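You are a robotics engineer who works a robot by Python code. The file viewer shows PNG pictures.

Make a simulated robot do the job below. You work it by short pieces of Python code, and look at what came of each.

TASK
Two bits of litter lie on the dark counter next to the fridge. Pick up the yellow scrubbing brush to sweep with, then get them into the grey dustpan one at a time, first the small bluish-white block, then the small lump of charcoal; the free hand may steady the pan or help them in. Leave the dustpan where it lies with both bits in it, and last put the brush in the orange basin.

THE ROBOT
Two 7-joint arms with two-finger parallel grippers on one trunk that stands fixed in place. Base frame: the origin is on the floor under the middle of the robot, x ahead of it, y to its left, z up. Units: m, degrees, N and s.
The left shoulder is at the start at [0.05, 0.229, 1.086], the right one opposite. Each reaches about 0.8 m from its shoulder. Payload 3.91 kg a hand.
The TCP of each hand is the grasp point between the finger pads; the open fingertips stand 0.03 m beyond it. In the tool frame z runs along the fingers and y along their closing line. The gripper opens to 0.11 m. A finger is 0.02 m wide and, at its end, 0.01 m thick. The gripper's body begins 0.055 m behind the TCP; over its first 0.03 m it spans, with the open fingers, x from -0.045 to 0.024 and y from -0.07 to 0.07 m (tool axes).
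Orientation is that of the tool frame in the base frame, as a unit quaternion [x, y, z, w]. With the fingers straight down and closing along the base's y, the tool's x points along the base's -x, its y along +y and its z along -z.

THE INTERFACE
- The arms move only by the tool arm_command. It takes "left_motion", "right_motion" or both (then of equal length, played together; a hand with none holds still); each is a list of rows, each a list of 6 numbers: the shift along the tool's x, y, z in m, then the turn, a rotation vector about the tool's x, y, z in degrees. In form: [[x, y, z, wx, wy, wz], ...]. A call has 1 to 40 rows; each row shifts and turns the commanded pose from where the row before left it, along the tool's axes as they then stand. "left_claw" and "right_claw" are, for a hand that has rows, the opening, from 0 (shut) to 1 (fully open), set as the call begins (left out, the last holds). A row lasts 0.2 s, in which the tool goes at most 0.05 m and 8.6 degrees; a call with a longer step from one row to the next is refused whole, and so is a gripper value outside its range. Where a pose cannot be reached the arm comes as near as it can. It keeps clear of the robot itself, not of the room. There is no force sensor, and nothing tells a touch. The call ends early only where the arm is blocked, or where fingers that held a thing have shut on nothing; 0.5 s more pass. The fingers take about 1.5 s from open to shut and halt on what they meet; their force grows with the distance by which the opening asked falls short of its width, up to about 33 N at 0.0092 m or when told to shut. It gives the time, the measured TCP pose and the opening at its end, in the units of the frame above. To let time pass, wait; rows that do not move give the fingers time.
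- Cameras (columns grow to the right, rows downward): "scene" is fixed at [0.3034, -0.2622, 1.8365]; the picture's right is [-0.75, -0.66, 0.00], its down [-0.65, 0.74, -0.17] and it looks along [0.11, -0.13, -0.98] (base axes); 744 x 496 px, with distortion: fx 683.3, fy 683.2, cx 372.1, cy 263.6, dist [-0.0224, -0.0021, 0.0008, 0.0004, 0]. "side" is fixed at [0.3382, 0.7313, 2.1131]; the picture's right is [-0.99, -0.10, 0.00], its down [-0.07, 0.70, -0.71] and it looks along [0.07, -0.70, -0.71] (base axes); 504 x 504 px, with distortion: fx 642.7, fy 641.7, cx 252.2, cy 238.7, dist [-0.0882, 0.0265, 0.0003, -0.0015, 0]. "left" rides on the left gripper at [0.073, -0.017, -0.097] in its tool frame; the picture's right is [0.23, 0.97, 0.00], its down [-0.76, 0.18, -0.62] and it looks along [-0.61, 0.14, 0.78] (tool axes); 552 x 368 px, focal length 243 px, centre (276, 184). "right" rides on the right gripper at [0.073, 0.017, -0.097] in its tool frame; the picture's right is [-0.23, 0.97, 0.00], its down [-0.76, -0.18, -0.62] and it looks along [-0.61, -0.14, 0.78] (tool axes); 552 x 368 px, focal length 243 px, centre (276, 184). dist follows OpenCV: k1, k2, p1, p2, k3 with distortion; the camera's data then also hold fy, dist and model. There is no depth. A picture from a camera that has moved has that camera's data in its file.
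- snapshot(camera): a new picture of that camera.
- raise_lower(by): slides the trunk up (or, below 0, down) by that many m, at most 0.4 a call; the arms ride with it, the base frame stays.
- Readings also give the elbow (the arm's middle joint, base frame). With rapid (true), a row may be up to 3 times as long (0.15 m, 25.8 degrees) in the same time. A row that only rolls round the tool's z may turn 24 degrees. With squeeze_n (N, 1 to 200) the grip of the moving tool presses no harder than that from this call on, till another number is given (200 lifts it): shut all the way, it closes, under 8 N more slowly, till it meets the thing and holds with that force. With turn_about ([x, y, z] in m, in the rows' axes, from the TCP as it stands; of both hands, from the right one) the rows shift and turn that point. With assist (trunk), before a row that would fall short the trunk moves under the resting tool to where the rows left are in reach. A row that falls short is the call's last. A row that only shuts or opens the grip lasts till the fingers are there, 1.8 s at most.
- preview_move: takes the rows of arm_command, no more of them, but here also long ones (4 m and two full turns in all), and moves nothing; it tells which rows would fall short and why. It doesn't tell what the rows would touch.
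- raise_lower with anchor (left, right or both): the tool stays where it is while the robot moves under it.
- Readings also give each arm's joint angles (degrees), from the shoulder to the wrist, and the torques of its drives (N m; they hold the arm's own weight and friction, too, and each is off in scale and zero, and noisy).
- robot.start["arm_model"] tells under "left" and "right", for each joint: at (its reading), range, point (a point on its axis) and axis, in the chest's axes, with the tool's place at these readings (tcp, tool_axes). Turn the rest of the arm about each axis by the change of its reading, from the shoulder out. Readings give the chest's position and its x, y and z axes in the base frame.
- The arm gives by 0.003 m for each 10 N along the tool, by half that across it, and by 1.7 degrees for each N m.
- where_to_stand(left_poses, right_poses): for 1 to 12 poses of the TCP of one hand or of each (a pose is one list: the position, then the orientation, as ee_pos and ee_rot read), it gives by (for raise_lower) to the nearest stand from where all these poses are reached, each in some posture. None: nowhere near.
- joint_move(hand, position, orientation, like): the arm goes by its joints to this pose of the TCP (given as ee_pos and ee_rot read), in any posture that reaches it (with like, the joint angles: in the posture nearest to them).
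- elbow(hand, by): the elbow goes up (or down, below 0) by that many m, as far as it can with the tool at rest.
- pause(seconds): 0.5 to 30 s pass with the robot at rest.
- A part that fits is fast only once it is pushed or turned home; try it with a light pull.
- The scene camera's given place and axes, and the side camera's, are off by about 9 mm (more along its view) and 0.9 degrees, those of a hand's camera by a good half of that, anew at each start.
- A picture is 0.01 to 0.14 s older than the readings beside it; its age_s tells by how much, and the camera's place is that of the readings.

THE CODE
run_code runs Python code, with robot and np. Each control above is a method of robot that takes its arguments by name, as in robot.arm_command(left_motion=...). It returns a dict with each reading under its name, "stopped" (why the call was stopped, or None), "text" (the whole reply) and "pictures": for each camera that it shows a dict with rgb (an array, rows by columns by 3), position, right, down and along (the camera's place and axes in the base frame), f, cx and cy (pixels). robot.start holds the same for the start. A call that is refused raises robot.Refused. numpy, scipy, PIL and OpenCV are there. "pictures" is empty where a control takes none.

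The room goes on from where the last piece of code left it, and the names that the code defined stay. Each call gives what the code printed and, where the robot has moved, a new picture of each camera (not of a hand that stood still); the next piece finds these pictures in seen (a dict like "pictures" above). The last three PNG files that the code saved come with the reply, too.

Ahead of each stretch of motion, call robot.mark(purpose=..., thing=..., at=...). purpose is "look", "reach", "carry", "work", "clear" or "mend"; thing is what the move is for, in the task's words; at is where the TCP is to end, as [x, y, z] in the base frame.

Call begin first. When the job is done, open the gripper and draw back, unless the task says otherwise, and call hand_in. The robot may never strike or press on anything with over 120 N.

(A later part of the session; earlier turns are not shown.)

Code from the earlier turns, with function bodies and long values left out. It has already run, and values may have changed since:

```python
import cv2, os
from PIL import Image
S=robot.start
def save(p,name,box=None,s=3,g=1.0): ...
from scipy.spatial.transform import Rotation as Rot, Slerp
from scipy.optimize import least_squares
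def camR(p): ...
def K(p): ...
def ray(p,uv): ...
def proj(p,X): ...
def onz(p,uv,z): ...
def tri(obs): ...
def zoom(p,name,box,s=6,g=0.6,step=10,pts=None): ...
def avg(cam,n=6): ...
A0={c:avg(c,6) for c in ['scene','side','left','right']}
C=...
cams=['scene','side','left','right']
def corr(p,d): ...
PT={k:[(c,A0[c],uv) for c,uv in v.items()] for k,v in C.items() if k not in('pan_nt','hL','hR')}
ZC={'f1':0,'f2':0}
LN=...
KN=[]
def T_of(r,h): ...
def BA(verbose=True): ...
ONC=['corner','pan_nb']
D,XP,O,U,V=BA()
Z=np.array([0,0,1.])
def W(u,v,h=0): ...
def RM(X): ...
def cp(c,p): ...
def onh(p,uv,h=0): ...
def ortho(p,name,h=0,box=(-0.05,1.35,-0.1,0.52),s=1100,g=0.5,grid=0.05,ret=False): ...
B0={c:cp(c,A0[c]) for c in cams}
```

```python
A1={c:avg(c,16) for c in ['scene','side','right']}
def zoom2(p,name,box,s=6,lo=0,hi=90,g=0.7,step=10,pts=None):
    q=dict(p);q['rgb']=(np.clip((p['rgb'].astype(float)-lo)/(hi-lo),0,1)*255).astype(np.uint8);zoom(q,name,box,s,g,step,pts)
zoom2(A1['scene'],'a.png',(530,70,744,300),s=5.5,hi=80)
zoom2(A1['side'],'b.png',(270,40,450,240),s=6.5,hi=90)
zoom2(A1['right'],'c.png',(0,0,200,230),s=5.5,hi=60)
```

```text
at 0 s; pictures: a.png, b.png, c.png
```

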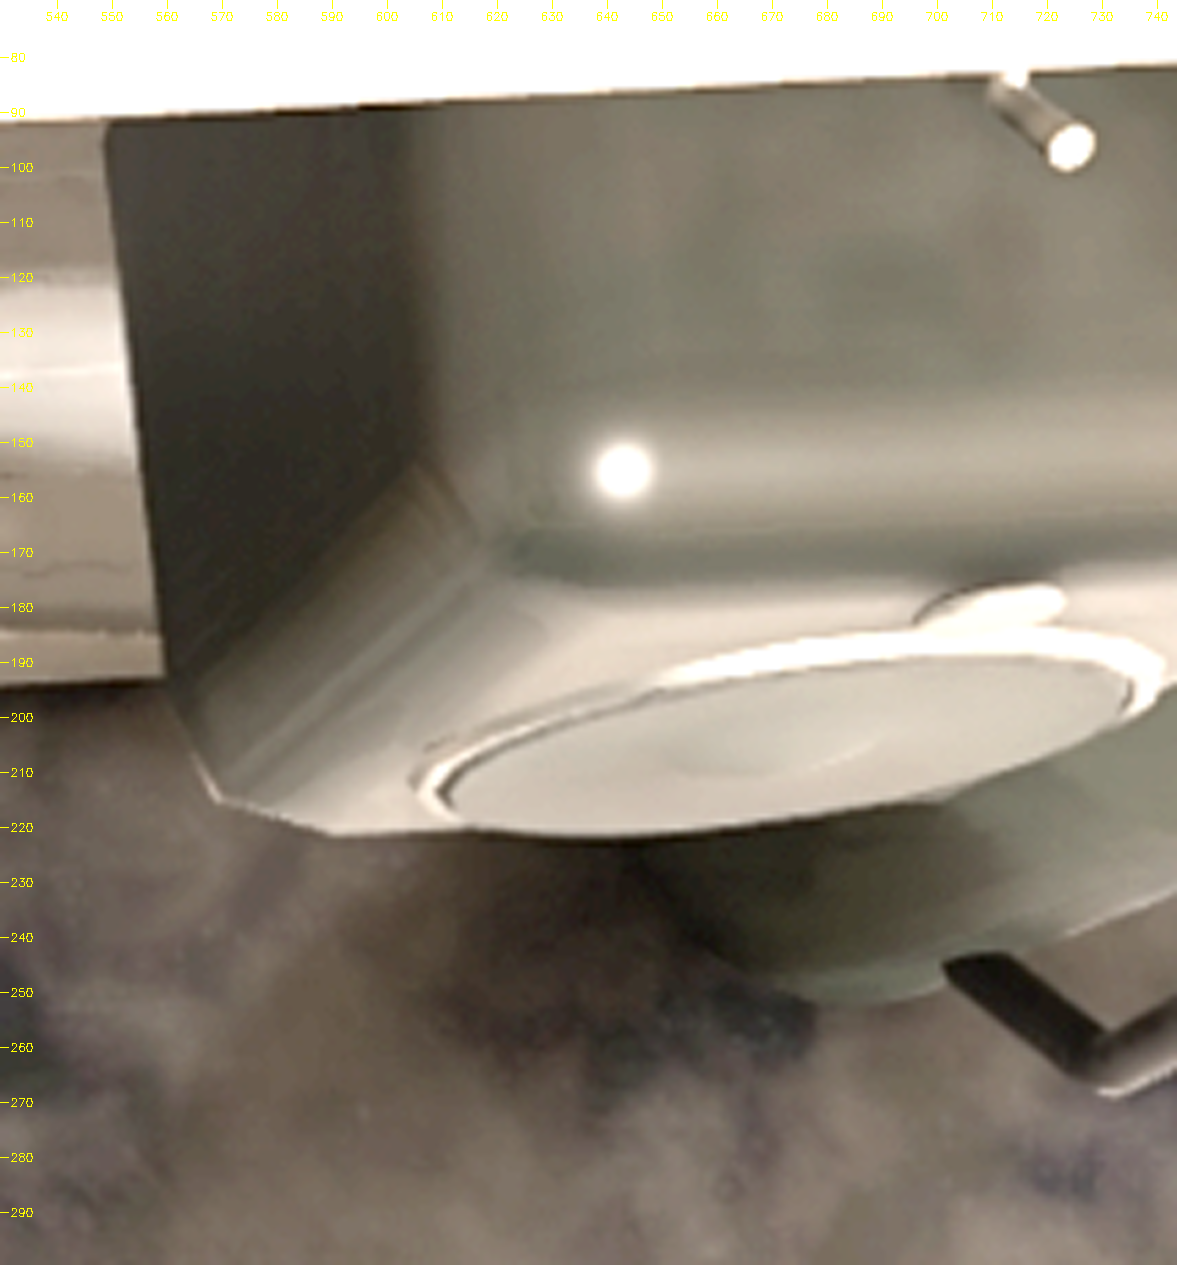

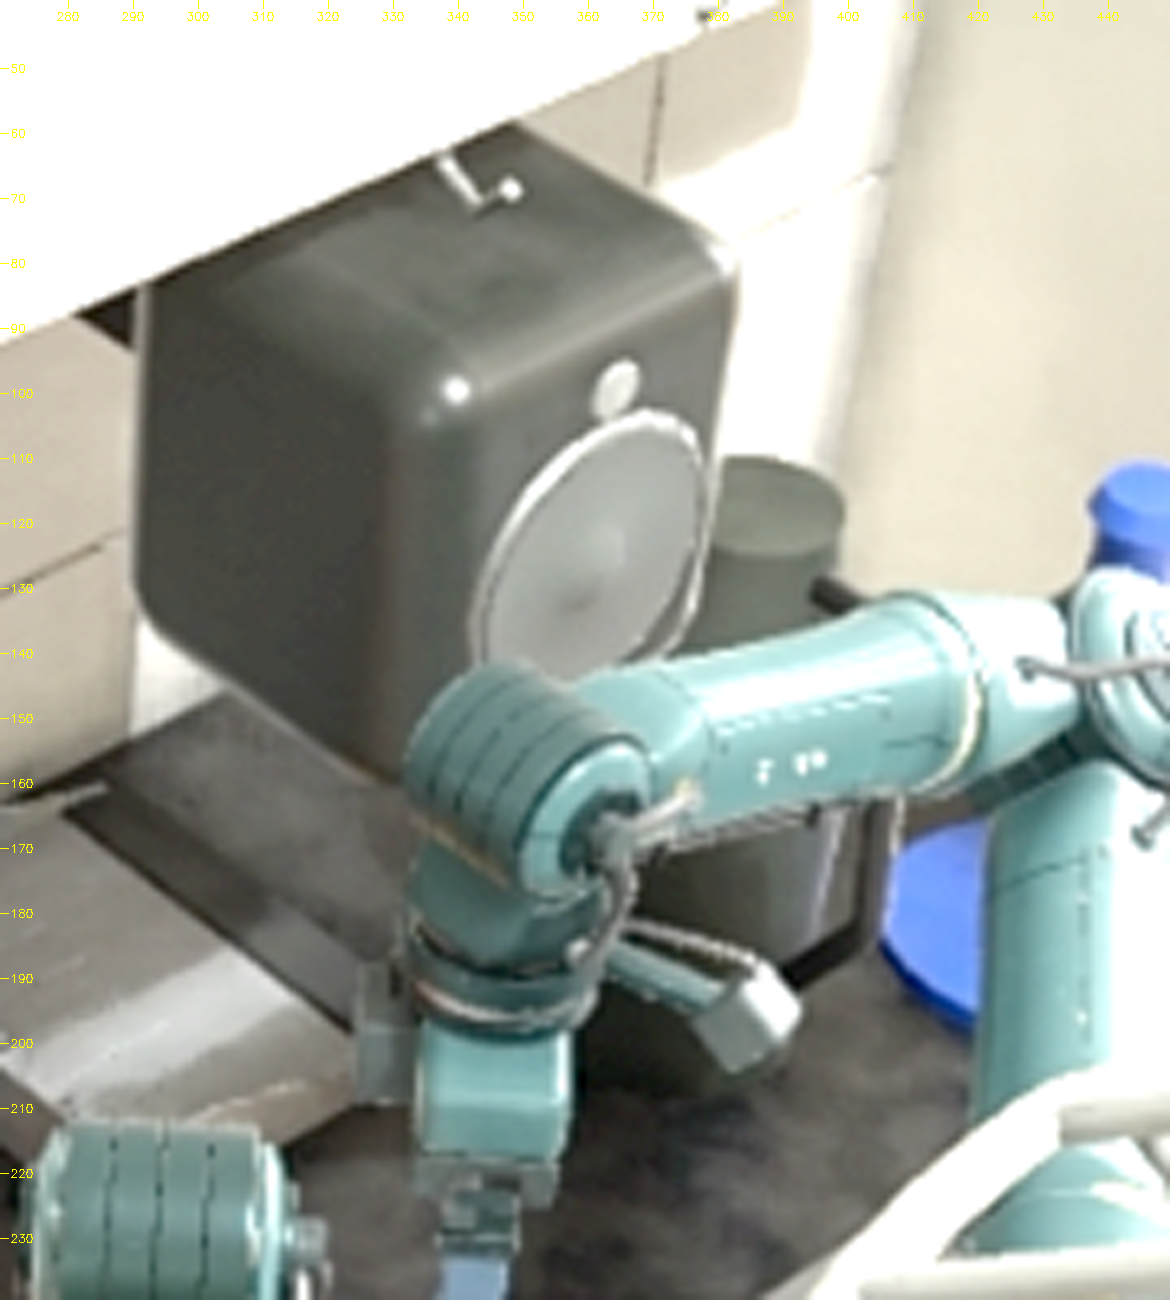

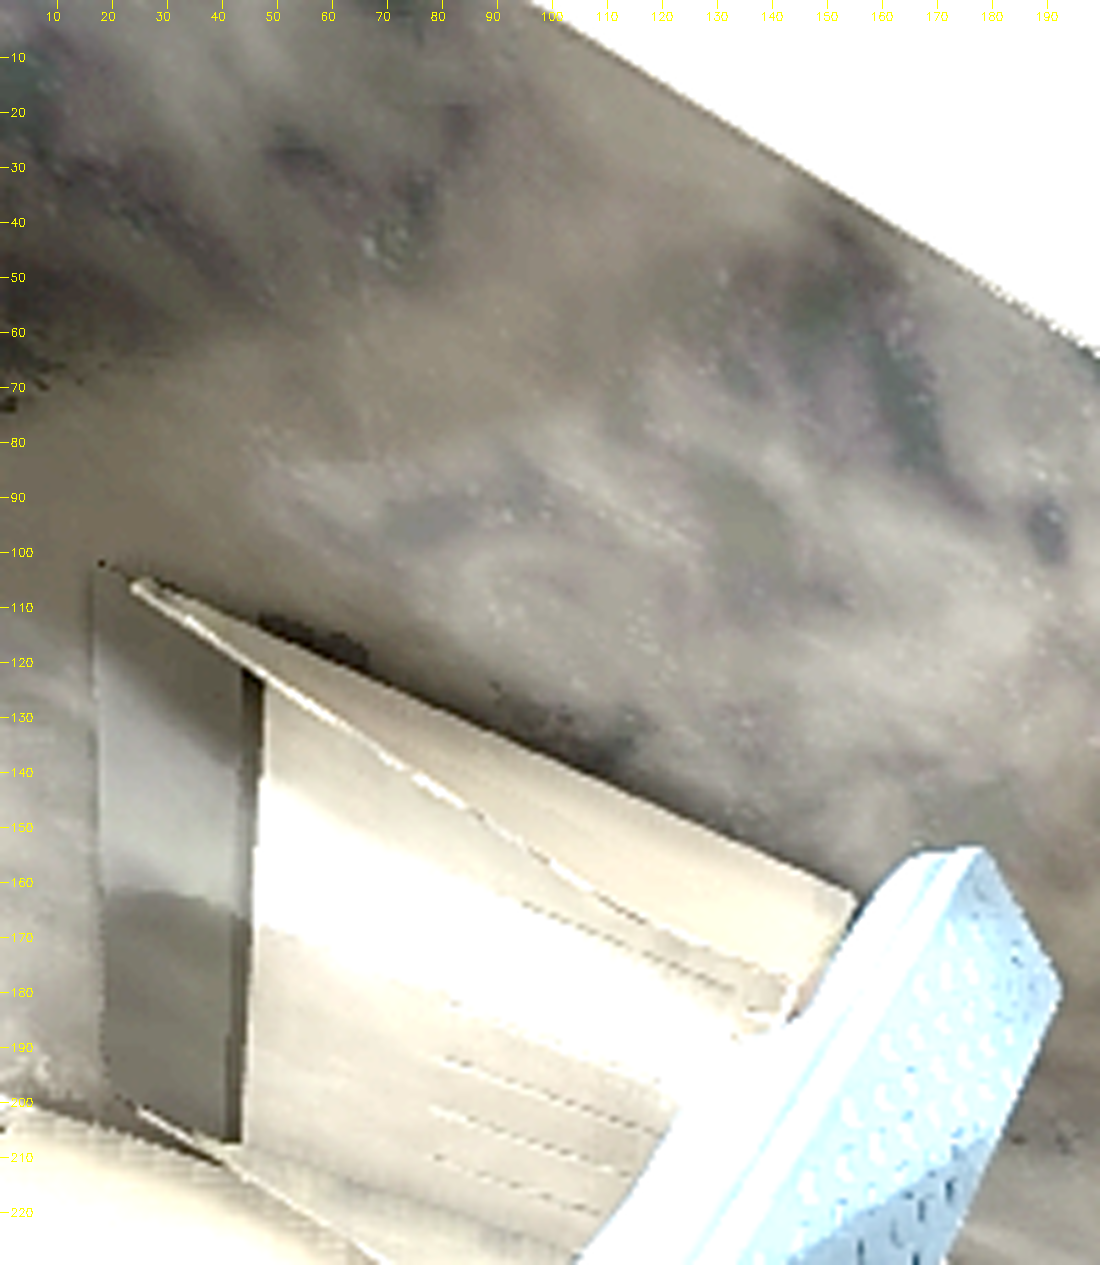

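```python
def rayR(p,uv):
    o,v=ray(p,uv);return RM(o),np.array([v@U,v@V,v[2]])
def sdbox(X,lo,hi,r=0):
    lo=np.array(lo);hi=np.array(hi);c=(lo+hi)/2;e=(hi-lo)/2-r;q=np.abs(X-c)-e
    return np.linalg.norm(np.maximum(q,0),axis=-1)+np.minimum(q.max(-1),0)-r
ts=np.linspace(0.3,2.4,4200)[:,None]
sil=[('scene',(548.5,95)),('scene',(553,140)),('scene',(558.5,188)),('scene',(569,215)),('scene',(591,221)),('scene',(612,220)),('scene',(700,215)),('scene',(743,195)),
('side',(290.5,90)),('side',(290,128)),('side',(294,137)),('side',(320,156.5)),('side',(350,59)),('side',(376,73)),('side',(383.3,82)),('side',(380,108))]
RS=[rayR(B0[c],uv) for c,uv in sil]
f=lambda x:np.r_[[sdbox(o+ts*v,x[:3],x[3:6],x[6]).min() for o,v in RS],(x[1]-0.083)*.5]
s=least_squares(f,[.6,.083,.28,.78,.27,.5,.025]);print('speaker',s.x,s.fun)
# jug: base
for uv in [(646,226),(655,238),(665,246),(678,251),(690,251.5),(700,249)]: print('jug scene',onh(B0['scene'],uv))
for uv in [(358,198),(366,205),(374,207),(392,200),(396,180)]: print('jug side',onh(B0['side'],uv))
print('jug handle',[ (RM(X),e) for X,e in [tri([(B0['scene'],(731,264)),(B0['side'],(402,184))])]])
for h in (.25,.28,.3,.33): print('jug top',h,onh(B0['side'],(386,117.5),h),onh(B0['side'],(399.5,119),h),'blue',onh(B0['side'],(446,116),h))
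# basin
rim=[('scene',uv) for uv in [(91.5,240),(254,228),(178,153),(170,313.5),(114,293),(115,180),(230,174),(232,287)]]+[('side',uv) for uv in [(163,262),(205.5,295),(125,276),(190,269),(150,337),(180,331),(200,312)]]
def f(x): return [np.linalg.norm(onh(B0[c],uv,x[2])[:2]-x[:2])-x[3] for c,uv in rim]
s=least_squares(f,[.12,.15,.1,.11]);print('basin',s.x,s.fun)
for uv in [(144,250),(236.5,245),(190,292),(192,201)]: print('basin floor',onh(B0['scene'],uv,.004))
# brush handle bar silhouettes
sil=[('scene',(300,244.5)),('scene',(340,242.7)),('scene',(300,262.5)),('scene',(340,260.5)),('left',(60,105)),('left',(80,123)),('left',(70,92.5)),('left',(90,111.5)),('right',(290,218.5)),('right',(310,228)),('right',(300,207)),('right',(315,214.3)),('side',(230,271)),('side',(234,280.5))]
RS=[rayR(B0[c],uv) for c,uv in sil]
def f(x):
    d=np.array([1,x[2],0]);a=np.array([.31,x[0],x[1]]);return [abs((a-o)@np.cross(v,d))/np.linalg.norm(np.cross(v,d))-x[3] for o,v in RS]
s=least_squares(f,[.116,.07,0,.012]);print('bar',s.x,s.fun)
for uv in [(272.5,256),(364,252)]: print('bar ends',onh(B0['scene'],uv,.06))
for uv in [(260,261.5),(272,248),(290,239.5),(365,240),(369.5,246),(370.5,266),(365,273),(290,282.5),(272,275)]: print('plate',onh(B0['scene'],uv,.03))
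print('plate corner',[ (RM(X),e) for X,e in [tri([(B0['scene'],(368.5,271)),(B0['right'],(275,177)),(B0['left'],(57,54)),(B0['side'],(260,279))])]])
for uv in [(223.5,142.5),(250,144),(248,165),(221.5,162.5)]: print('block',onh(B0['scene'],uv,.012))
for uv in [(370,198.5),(382,217),(373,232.5),(360,215)]: print('coal',onh(B0['scene'],uv,.014))
for uv in [(207,112),(203,130),(190,145),(165,153),(145,150),(130,139),(108,117)]: print('bottle',onh(B0['scene'],uv,0))
print('cab handle',[ (RM(X),e) for X,e in [tri([(B0['scene'],(302,133)),(B0['side'],(248,98))])]])
print('fridge', [RM(tri(o)[0]) for o in ([(B0['scene'],(181,433)),(B0['right'],(402,78)),(B0['left'],(306,86))],[(B0['scene'],(181,457)),(B0['right'],(414,66)),(B0['left'],(317,79))])])
```

```text
speaker [0.6041 0.0829 0.2993 0.7828 0.2558 0.498  0.0301] [-0.0001  0.     -0.0001  0.0002 -0.0002  0.      0.      0.      0.002  -0.0019 -0.0012  0.0012 -0.0007  0.0007 -0.0001  0.     -0.    ]
jug scene [ 0.8319  0.143  -0.    ]
jug scene [ 0.8435  0.1231 -0.    ]
jug scene [ 0.8575  0.1095 -0.    ]
jug scene [ 0.8768  0.1004 -0.    ]
jug scene [ 0.8955  0.0986 -0.    ]
jug scene [ 0.9118  0.1016 -0.    ]
jug side [ 0.851   0.1761 -0.    ]
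jug side [ 0.8472  0.1385 -0.    ]
jug side [ 0.8597  0.117  -0.    ]
jug side [ 0.9266  0.1043 -0.    ]
jug side [ 1.0078  0.1607 -0.    ]
jug handle [(array([0.8956, 0.0596, 0.1112]), [array([-0.7, -0.4]), array([ 0.4, -0.1])])]
jug top 0.25 [0.9402 0.192  0.25  ] [0.9656 0.1628 0.25  ] blue [1.0856 0.089  0.25  ]
jug top 0.28 [0.9043 0.1652 0.28  ] [0.9289 0.1368 0.28  ] blue [1.0456 0.0651 0.28  ]
jug top 0.3 [0.8803 0.1473 0.3   ] [0.9045 0.1195 0.3   ] blue [1.0189 0.0492 0.3   ]
jug top 0.33 [0.8444 0.1205 0.33  ] [0.8679 0.0935 0.33  ] blue [0.9788 0.0253 0.33  ]
basin [0.1205 0.1521 0.1018 0.1157] [-0.0007 -0.0005  0.0009 -0.0002  0.0007  0.0001 -0.0003  0.0015  0.0013 -0.0011 -0.0023  0.0016  0.0014  0.0008 -0.0031]
basin floor [0.0478 0.1498 0.004 ]
basin floor [0.1917 0.1492 0.004 ]
basin floor [0.1186 0.0798 0.004 ]
basin floor [0.1233 0.2239 0.004 ]
bar [ 0.1158  0.075  -0.0205  0.0127] [-0.0001  0.0003  0.0005 -0.0002 -0.0017 -0.0006  0.0001 -0.001   0.001   0.0014 -0.0003 -0.0002 -0.0004  0.0011]
bar ends [0.2547 0.1174 0.06  ]
bar ends [0.3886 0.1155 0.06  ]
plate [0.2315 0.116  0.03  ]
plate [0.2502 0.1357 0.03  ]
plate [0.2779 0.1472 0.03  ]
plate [0.3911 0.1398 0.03  ]
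plate [0.3974 0.1301 0.03  ]
plate [0.3971 0.0994 0.03  ]
plate [0.3883 0.0893 0.03  ]
plate [0.2754 0.0815 0.03  ]
plate [0.2489 0.0944 0.03  ]
plate corner [(array([0.3927, 0.0926, 0.0324]), [array([-0.7, -0.6]), array([ 0.3, -0.8]), array([ 1.6, -0.2]), array([ 0.1, -1.2])])]
block [0.1763 0.3144 0.012 ]
block [0.2182 0.3094 0.012 ]
block [0.2142 0.2749 0.012 ]
block [0.1726 0.2815 0.012 ]
coal [0.4026 0.2085 0.014 ]
coal [0.4194 0.1779 0.014 ]
coal [0.4041 0.1542 0.014 ]
coal [0.3856 0.1831 0.014 ]
bottle [ 0.148   0.3725 -0.    ]
bottle [ 0.1412  0.3422 -0.    ]
bottle [ 0.12    0.3181 -0.    ]
bottle [ 0.0798  0.3071 -0.    ]
bottle [ 0.0477  0.3142 -0.    ]
bottle [ 0.0234  0.3343 -0.    ]
bottle [-0.0127  0.3741 -0.    ]
cab handle [(array([0.3525, 0.0937, 0.602 ]), [array([-0., -0.]), array([0., 0.])])]
fridge [array([-0.1079, -0.1671, -0.7588]), array([-0.1036, -0.2263, -0.7439])]
at 0 s; pictures: none, as the robot has not moved
```

```python
AM=S['arm_model']
def rotm(a,t):
    a=np.array(a)/np.linalg.norm(a);Kx=np.array([[0,-a[2],a[1]],[a[2],0,-a[0]],[-a[1],a[0],0]]);return np.eye(3)+np.sin(t)*Kx+(1-np.cos(t))*Kx@Kx
def fk(h,q,chest):
    m=AM[h];R=np.eye(3);t=np.array(chest,float);pts=[];axs=[]
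    for i in range(7):
        p=np.array(m['point'][i]);Ri=rotm(m['axis'][i],np.radians(q[i]-m['at'][i]))
        pts.append(R@p+t);axs.append(R@np.array(m['axis'][i]));t=t+R@(p-Ri@p);R=R@Ri
    return R@np.array(m['tcp'])+t,R@np.array(m['tool_axes']).T,np.array(pts),np.array(axs)
def boxpts(lo,hi,n=12):
    P=[]
    for ax in range(3):
        o=[a for a in range(3) if a!=ax]
        for a in (lo[o[0]],hi[o[0]]):
            for b in (lo[o[1]],hi[o[1]]):
                for s in np.linspace(lo[ax],hi[ax],n):
                    x=np.zeros(3);x[ax]=s;x[o[0]]=a;x[o[1]]=b;P.append(x)
    return np.array(P)
pts=[]
for h in('left','right'):
    t,R=T_of(S,h)
    pts+=list(t+boxpts([-.024,-.05,-.125],[.024,.05,-.055])@R.T)+[t+R@[.073,.017 if h=='right' else -.017,-.097]]+list(fk(h,S[h+'_joint angles'],S['chest position'])[2])
zoom(B0['scene'],'a.png',(400,290,744,496),s=4,pts=np.array(pts))
zoom(B0['side'],'b.png',(250,120,470,300),s=6,pts=np.array(pts))
r=robot.preview_move(right_motion=[[0,0,0.02,0,0,0]]);print(r)
m=AM['right'];print(np.linalg.norm(np.diff(np.array(m['point'])[[1,3,5]],axis=0),axis=1))
```

```text
{'stopped': None, 'text': 'every row is in reach', 'every row is in reach': '', 'pictures': {}}
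[0.3107 0.3006]
at 0 s; pictures: scene, side, a.png, b.png
```

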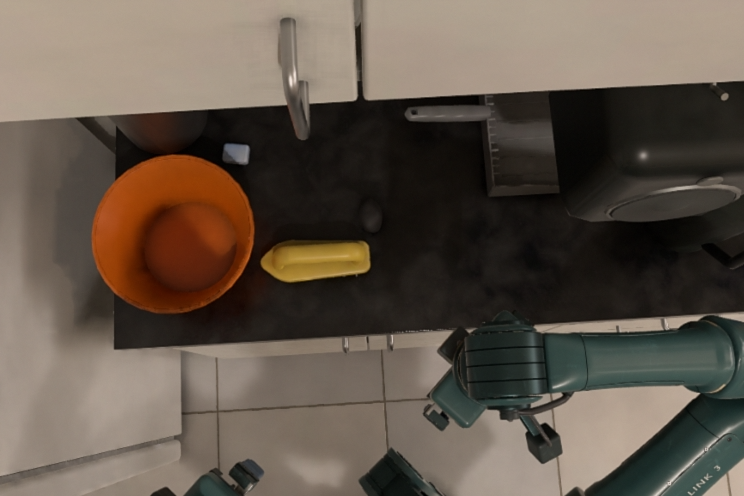

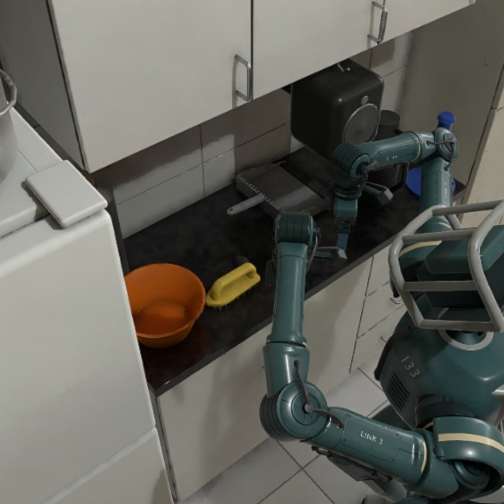

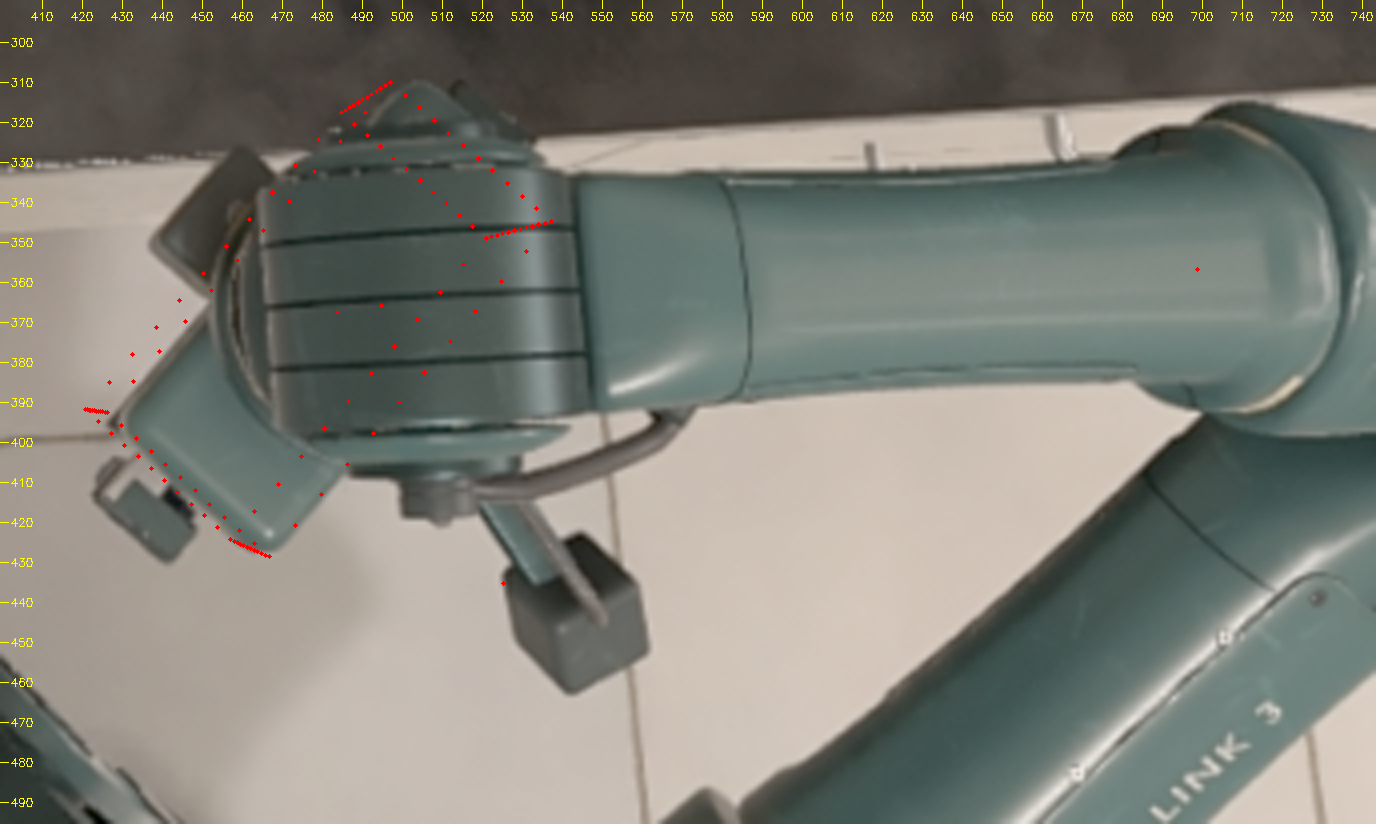

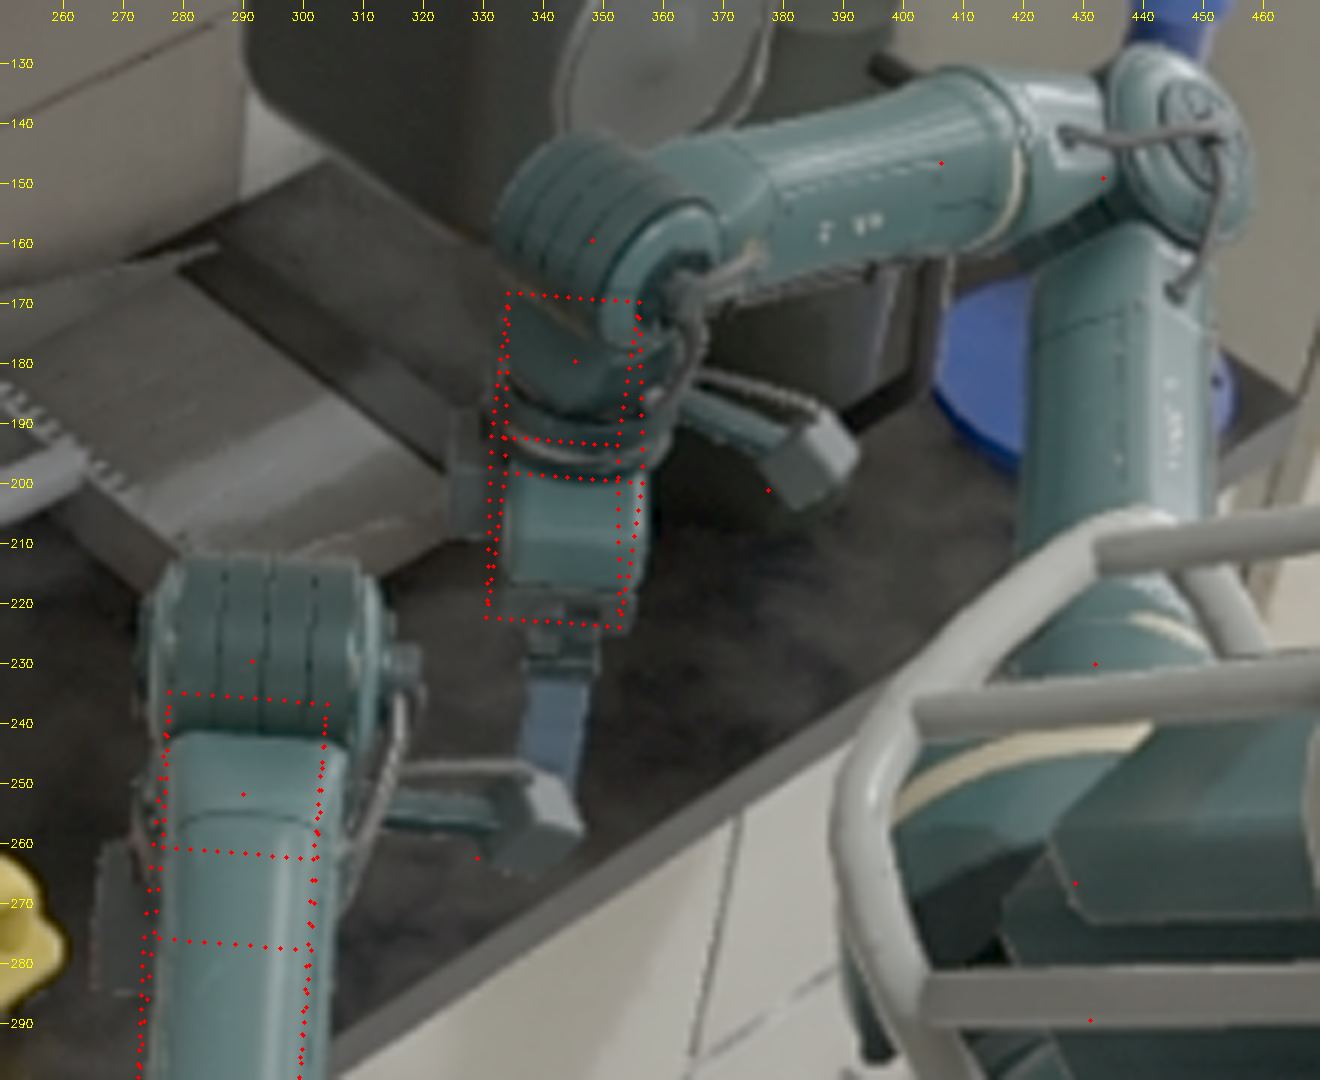

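```python
RW=np.array([U,V,Z]).T   # room->base rotation
def Rz(a): return rotm([0,0,1],np.radians(a))
def Ry(a): return rotm([0,1,0],np.radians(a))
def Rx(a): return rotm([1,0,0],np.radians(a))
# brush frame: x to the nose, y left, z up, origin on the bristle tips under the bar's centre
def Rb(th,pitch=0,roll=0): return Rz(th)@Ry(pitch)@Rx(-roll)   # pitch>0 nose down, roll>0 leans left
def grasp(al,rho,bx=0,back=0.006):
    z=np.array([np.sin(np.radians(al)),0,-np.cos(np.radians(al))]);x=np.array([np.cos(np.radians(al)),0,np.sin(np.radians(al))])
    R=Rx(-rho)@np.array([x,np.cross(z,x),z]).T
    return np.array([bx,0,.075])-back*R[:,2],R
JUG=dict(c=np.array([.8956,.159]),r0=.061,r1=.04,H=.29)
BOT=dict(c=np.array([.08,.375]),r=.068)
PAN=dict(u0=.588,tip=.797,lip=.81,v0=.205,v1=.452)
def seg(X,a,b):
    a=np.array(a);b=np.array(b);t=np.clip((X-a)@(b-a)/((b-a)@(b-a)),0,1);return np.linalg.norm(X-a-t[:,None]*(b-a),axis=1)
def cyl(X,c,r0,r1,H):
    rr=np.linalg.norm(X[:,:2]-c,axis=1)-(r0+(r1-r0)*np.clip(X[:,2]/H,0,1));dz=X[:,2]-H
    return np.where((rr>0)&(dz>0),np.hypot(rr,dz),np.maximum(rr,dz))
def wallh(u): return np.interp(u-PAN['tip'],[-.21,-.14,-.11,0],[.047,.045,.04,.004])
def wall(X,v):
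    du=np.maximum(np.maximum(PAN['u0']-X[:,0],X[:,0]-PAN['tip']),0);dz=np.maximum(X[:,2]-wallh(X[:,0]),0)*.95
    return np.sqrt(du**2+dz**2+(X[:,1]-v)**2)-.001
def obst(X):
    rb=np.c_[np.linalg.norm(X[:,:2]-[.1205,.152],axis=1),X[:,2]]
    jc=JUG['c']
    return dict(speaker=sdbox(X,[.604,.08,.298],[.783,.258,.5],.025),jug=cyl(X,jc,JUG['r0'],JUG['r1'],JUG['H']),
      jugh=sdbox(X,[jc[0]-.008,.05,.06],[jc[0]+.008,.12,.27]),bottle=cyl(X,BOT['c'],BOT['r'],BOT['r'],.45),
      basin=seg(rb,[.075,0],[.114,.1])-.003,cab=sdbox(X,[0,.09,.56],[1.2,.5,1.3]),wallb=.473-X[:,1],
      blue=cyl(X,np.array([1.07,.08]),.03,.03,.29),fridge=X[:,0]+.1,
      pan=np.minimum(np.minimum(wall(X,PAN['v0']+.001),wall(X,PAN['v1'])),sdbox(X,[PAN['u0'],PAN['v0'],0],[PAN['u0']+.012,PAN['v1'],.047])),
      panh=seg(X,[.478,.328,.052],[.59,.328,.042])-.014,counter=sdbox(X,[0,0,-.8],[1.17,.5,0]))
GS=[((x,y,z),.012) for x in(-.012,.012) for y in(-.04,-.02,0,.02,.04) for z in(-.065,-.09,-.112)]+[((-.033,y,z),.014) for y in(-.01,.01) for z in(-.075,-.105)]
GS+=[((0,y,z),.011) for y in(-.018,.018) for z in(.021,0,-.02,-.04)]+[((.087,.02,-.113),.022),((.055,.012,-.125),.01),((0,0,-.14),.04),((0,0,-.19),.048)]
GP=np.array([g[0] for g in GS]);GR=np.array([g[1] for g in GS])
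half=np.array([(.089,0),(.084,.008),(.071,.02),(.056,.029),(.043,.033),(.02,.032),(0,.0305),(-.025,.029),(-.05,.027),(-.07,.0255),(-.077,.017),(-.078,0)])
OUT=np.r_[half,half[-2:0:-1]*[1,-1]]
def dens(P,n=3): return np.concatenate([P+(np.roll(P,-1,0)-P)*k/n for k in range(n)])
o2=dens(OUT);pad=o2*[.95,.9]
BP=np.r_[np.c_[pad,0*pad[:,0]],np.c_[pad,0*pad[:,0]+.01],np.c_[o2,0*o2[:,0]+.022],np.c_[o2,0*o2[:,0]+.034]];BR=np.zeros(len(BP))
hp=np.array([(.054,0,.045),(.053,0,.062),(.04,0,.075),(0,0,.075),(-.04,0,.075),(-.056,0,.062)]);BP=np.r_[BP,hp];BR=np.r_[BR,[.013]*6]
def clear(X,r,skip=()):
    d={k:(v-r).min() for k,v in obst(X).items() if k not in skip};k=min(d,key=d.get);return round(d[k],4),k
def armpts(Sh,E,Wp):
    t=np.linspace(0,1,9)[:,None];return np.r_[Wp+(E-Wp)*t[1:],E+(Sh-E)*t[1:]],np.r_[[.03]*5,.038,.045,.055,[.045]*8]
def swivel(Sh,Wp,psi):
    d=np.linalg.norm(Wp-Sh);n=(Wp-Sh)/d;a=(.3107**2-.3006**2+d*d)/(2*d);r=np.sqrt(max(.3107**2-a*a,0))
    rt=np.cross(n,Z);rt/=np.linalg.norm(rt);up=np.cross(rt,n);return Sh+a*n+r*(np.cos(np.radians(psi))*rt+np.sin(np.radians(psi))*up),d
def evalpose(name,pb,R,G,sh):
    t=pb+R@G[0];Rt=R@G[1];Wp=t-.19*Rt[:,2];Sh=np.array([.5514,-.2808,sh]);o=''
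    for psi in(0,25,50,75):
        E,d=swivel(Sh,Wp,psi);f=(Wp-E)/np.linalg.norm(Wp-E);c=clear(*armpts(Sh,E,Wp));o+=' |%d q6=%d %.3f %s'%(psi,np.degrees(np.arccos(f@Rt[:,2])),c[0],c[1][:4])
    print('%-7s d=%.3f'%(name,d),'brush',*clear(pb+BP@R.T,BR,('counter',)),'hand',*clear(t+GP@Rt.T,GR),o)
def at(bp,X,R): return np.array(X)-R@np.array(bp),R
NOSE=(.089,0,0)
keys={'grasp':(np.array([.32,.1155,0]),Rb(180)),
'rake0':at((.083,0,0),(.142,.293,.007),Rb(180,25)),
'rake1':at((.083,0,0),(.50,.17,.007),Rb(130,25)),
'strip0':(np.array([.475,.105,.002]),Rb(90)),
'strip1':(np.array([.755,.105,.002]),Rb(105)),
'gap0':at(NOSE,(.82,.115,.003),Rb(30,3)),
'gap1':at(NOSE,(.832,.18,.004),Rb(30,5)),
'gap2':at(NOSE,(.845,.225,.005),Rb(50,8)),
'gap3':at(NOSE,(.845,.29,.005),Rb(65,8)),
'gap4':at(NOSE,(.885,.385,.005),Rb(75,3)),
'in':(np.array([.75,.31,.01]),Rb(90)),
}
for al,rho,sh in[(42,25,.19),(42,15,.19),(50,15,.19)]:
    print(al,rho,sh)
    for k,(pb,R) in keys.items(): evalpose(k,pb,R,grasp(al,rho,-.01),sh)
```

```text
42 25 0.19
grasp   d=0.347 brush 0.0232 basin hand 0.0463 counter  |0 q6=44 0.102 spea |25 q6=23 0.073 spea |50 q6=6 0.079 spea |75 q6=21 0.115 spea
rake0   d=0.599 brush 0.0147 basin hand 0.0206 basin  |0 q6=72 0.134 spea |25 q6=67 0.131 spea |50 q6=64 0.143 spea |75 q6=62 0.164 basi
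rake1   d=0.338 brush 0.0566 pan hand 0.0515 speaker  |0 q6=88 0.058 spea |25 q6=67 0.058 spea |50 q6=46 0.065 spea |75 q6=28 0.074 spea
strip0  d=0.282 brush 0.0943 pan hand 0.0483 counter  |0 q6=112 0.092 spea |25 q6=93 0.060 spea |50 q6=72 0.101 spea |75 q6=50 0.169 spea
strip1  d=0.296 brush 0.014 pan hand 0.0483 counter  |0 q6=54 0.162 jugh |25 q6=34 0.156 spea |50 q6=15 0.146 spea |75 q6=13 0.137 spea
gap0    d=0.344 brush 0.0271 jug hand 0.0421 speaker  |0 q6=122 0.070 spea |25 q6=103 0.060 spea |50 q6=82 0.052 spea |75 q6=61 0.049 spea
gap1    d=0.416 brush 0.0044 jug hand 0.0203 speaker  |0 q6=116 0.040 spea |25 q6=99 0.028 spea |50 q6=81 0.011 spea |75 q6=63 0.001 spea
gap2    d=0.414 brush -0.0054 jug hand 0.008 speaker  |0 q6=100 0.033 spea |25 q6=83 0.022 spea |50 q6=65 0.012 spea |75 q6=47 0.006 spea
gap3    d=0.447 brush 0.0077 pan hand 0.008 speaker  |0 q6=85 0.029 spea |25 q6=70 0.018 spea |50 q6=53 0.005 spea |75 q6=36 -0.007 spea
gap4    d=0.519 brush 0.0138 jug hand 0.016 jug  |0 q6=64 0.047 jug |25 q6=52 0.032 spea |50 q6=39 0.008 spea |75 q6=26 -0.006 spea
in      d=0.471 brush 0.0268 pan hand 0.033 speaker  |0 q6=62 0.053 spea |25 q6=48 0.034 spea |50 q6=33 0.010 spea |75 q6=16 -0.006 spea
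42 15 0.19
grasp   d=0.371 brush 0.0232 basin hand 0.0486 counter  |0 q6=48 0.088 spea |25 q6=29 0.061 spea |50 q6=18 0.068 spea |75 q6=28 0.104 spea
rake0   d=0.622 brush 0.0147 basin hand 0.0176 basin  |0 q6=81 0.147 bott |25 q6=81 0.147 bott |50 q6=81 0.147 bott |75 q6=81 0.147 bott
rake1   d=0.357 brush 0.0566 pan hand 0.0273 speaker  |0 q6=86 0.035 spea |25 q6=65 0.036 spea |50 q6=46 0.043 spea |75 q6=33 0.052 spea
strip0  d=0.271 brush 0.0943 pan hand 0.0506 counter  |0 q6=103 0.101 spea |25 q6=84 0.079 spea |50 q6=63 0.118 spea |75 q6=41 0.176 spea
strip1  d=0.316 brush 0.014 pan hand 0.0506 counter  |0 q6=51 0.144 jugh |25 q6=30 0.145 jugh |50 q6=8 0.139 spea |75 q6=13 0.129 spea
gap0    d=0.327 brush 0.0271 jug hand 0.0423 speaker  |0 q6=115 0.077 spea |25 q6=95 0.068 spea |50 q6=74 0.061 spea |75 q6=53 0.057 spea
gap1    d=0.399 brush 0.0044 jug hand 0.0111 speaker  |0 q6=110 0.036 spea |25 q6=92 0.025 spea |50 q6=73 0.015 spea |75 q6=54 0.009 spea
gap2    d=0.407 brush -0.0054 jug hand -0.0003 speaker  |0 q6=93 0.031 spea |25 q6=76 0.021 spea |50 q6=57 0.012 spea |75 q6=38 0.006 spea
gap3    d=0.448 brush 0.0077 pan hand -0.0006 speaker  |0 q6=79 0.022 spea |25 q6=63 0.012 spea |50 q6=46 0.003 spea |75 q6=30 -0.005 spea
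gap4    d=0.525 brush 0.0138 jug hand 0.0028 jug  |0 q6=61 0.027 jug |25 q6=48 0.030 jug |50 q6=35 0.009 spea |75 q6=25 -0.010 spea
in      d=0.479 brush 0.0268 pan hand 0.0243 speaker  |0 q6=58 0.044 spea |25 q6=43 0.027 spea |50 q6=27 0.007 spea |75 q6=13 -0.009 spea
50 15 0.19
grasp   d=0.371 brush 0.0232 basin hand 0.05 counter  |0 q6=40 0.098 spea |25 q6=23 0.065 spea |50 q6=20 0.061 spea |75 q6=35 0.091 spea
rake0   d=0.614 brush 0.0147 basin hand 0.0162 basin  |0 q6=78 0.161 basi |25 q6=78 0.161 basi |50 q6=78 0.161 basi |75 q6=78 0.161 basi
rake1   d=0.339 brush 0.0566 pan hand 0.0233 speaker  |0 q6=77 0.043 spea |25 q6=56 0.042 spea |50 q6=36 0.046 spea |75 q6=23 0.052 spea
strip0  d=0.251 brush 0.0943 pan hand 0.052 counter  |0 q6=102 0.110 spea |25 q6=86 0.076 spea |50 q6=66 0.111 spea |75 q6=46 0.169 spea
strip1  d=0.309 brush 0.014 pan hand 0.052 counter  |0 q6=41 0.152 jugh |25 q6=20 0.152 jugh |50 q6=3 0.152 jugh |75 q6=23 0.150 spea
gap0    d=0.309 brush 0.0271 jug hand 0.0544 speaker  |0 q6=117 0.098 spea |25 q6=98 0.088 spea |50 q6=77 0.081 spea |75 q6=56 0.078 spea
gap1    d=0.380 brush 0.0044 jug hand 0.03 speaker  |0 q6=110 0.056 spea |25 q6=93 0.044 spea |50 q6=74 0.035 spea |75 q6=55 0.025 spea
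gap2    d=0.383 brush -0.0054 jug hand 0.0193 jug  |0 q6=90 0.053 spea |25 q6=73 0.043 spea |50 q6=55 0.035 spea |75 q6=35 0.028 spea
gap3    d=0.424 brush 0.0077 pan hand 0.0155 speaker  |0 q6=74 0.043 spea |25 q6=58 0.032 spea |50 q6=40 0.022 spea |75 q6=22 0.016 spea
gap4    d=0.505 brush 0.0138 jug hand -0.0068 jug  |0 q6=53 0.029 jug |25 q6=40 0.032 jug |50 q6=26 0.027 spea |75 q6=12 0.006 spea
in      d=0.462 brush 0.0268 pan hand 0.0433 speaker  |0 q6=50 0.062 spea |25 q6=35 0.045 spea |50 q6=19 0.026 spea |75 q6=3 0.009 spea
at 0 s; pictures: none, as the robot has not moved
```

```python
from scipy.interpolate import PchipInterpolator
ST=dict(r=S)
def cur(h='right'):
    t,R=T_of(ST['r'],h);return RM(t),RW.T@R
def report(r):
    ST['r']=r;t,R=cur()
    print('t=%.1f'%r['clock'],'stop',r['stopped'],'tcp',t,'w',r['right_gripper_width'],'q',r['right_joint angles'],'elbow',RM(r['right_elbow']),'chest h %.3f'%(r['chest position'][2]-O[2]),'tau',r['right_joint torques'])
def path(wps,v=0.12,w=35,ease=True,start=None):
    P=[start or cur()]+list(wps);T=np.array([p[0] for p in P]);Q=[Rot.from_matrix(p[1]).as_quat() for p in P]
    for i in range(1,len(Q)):
        if Q[i]@Q[i-1]<0:Q[i]=-Q[i]
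    vs=np.broadcast_to(v,len(wps))
    d=[max(np.linalg.norm(T[i+1]-T[i])/vs[i],np.degrees(Rot.from_matrix(P[i][1].T@P[i+1][1]).magnitude())/w,1e-3) for i in range(len(wps))]
    s=np.r_[0,np.cumsum(d)];ft=PchipInterpolator(s,T);fq=PchipInterpolator(s,np.array(Q))
    n=max(1,int(np.ceil(s[-1]/.2)))
    while True:
        wts=np.r_[.35,.75,np.ones(max(n-2,0)),.75,.35] if ease and n>1 else np.ones(n+(1 if ease else 0))
        ss=np.cumsum(wts)/wts.sum()*s[-1]
        out=[P[0]]+[(ft(x),Rot.from_quat(fq(x)).as_matrix()) for x in ss];rw=np.array(rows(out))
        if np.linalg.norm(rw[:,:3],axis=1).max()<.049 and np.linalg.norm(rw[:,3:],axis=1).max()<8.5: return out
        n+=1
def rows(P): return [[float(a) for a in np.r_[P[i][1].T@(P[i+1][0]-P[i][0]),np.degrees(Rot.from_matrix(P[i][1].T@P[i+1][1]).as_rotvec())]] for i in range(len(P)-1)]
def check(P,G=None):
    hc=[clear(t+GP@R.T,GR) for t,R in P];i=int(np.argmin([c[0] for c in hc]));o='rows %d hand %s @%d'%(len(P)-1,hc[i],i)
    if G is not None:
        dd={}
        for i,(t,R) in enumerate(P):
            Rr=R@G[1].T;X=t-Rr@G[0]+BP@Rr.T
            for k,v in obst(X).items():
                m=float((v-BR).min())
                if m<dd.get(k,(0.04,))[0]: dd[k]=(round(m,4),i)
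        o+=' brush %s'%dd
    print(o,'|',robot.preview_move(right_motion=rows(P)[:40])['text'])
def go(P,purpose,thing,**kw):
    robot.mark(purpose=purpose,thing=thing,at=[float(a) for a in W(*P[-1][0])])
    r=robot.arm_command(right_motion=rows(P),**kw);report(r);return r
for uv in [(24,106),(35,114),(48,123.5),(60,130.5),(80,143.5),(103,158),(125,170)]:
    o,v=rayR(B0['right'],uv);print('wall top',o+v*(.206-o[1])/v[1])
robot.mark(purpose='reach',thing='yellow scrubbing brush',at=[S['right_ee_pos'][0],S['right_ee_pos'][1],S['right_ee_pos'][2]-.1])
report(robot.raise_lower(by=-0.10))
A2={c:avg(c,4) for c in cams};S2=ST['r']
zoom(A2['left'],'a.png',(0,40,280,240),s=5)
zoom(A2['right'],'b.png',(200,140,400,270),s=7)
zoom2(A2['side'],'c.png',(290,100,450,240),s=7,hi=90)
```

```text
wall top [0.7956 0.206  0.0017]
wall top [0.7759 0.206  0.0087]
wall top [0.7525 0.206  0.0172]
wall top [0.7331 0.206  0.0213]
wall top [0.6984 0.206  0.031 ]
wall top [0.6582 0.206  0.0416]
wall top [0.6207 0.206  0.0479]
t=1.8 stop None tcp [ 0.4902 -0.0664  0.189 ] w 0.1099 q [23.2, 106.8, 14.0, 130.2, -52.3, 106.4, -135.6] elbow [ 0.7749 -0.0852  0.282 ] chest h 0.187 tau [3.08, 10.37, 4.84, -3.55, -0.16, -0.08, 0.03]
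at 2 s; pictures: scene, right, left, side, a.png, b.png, c.png
```

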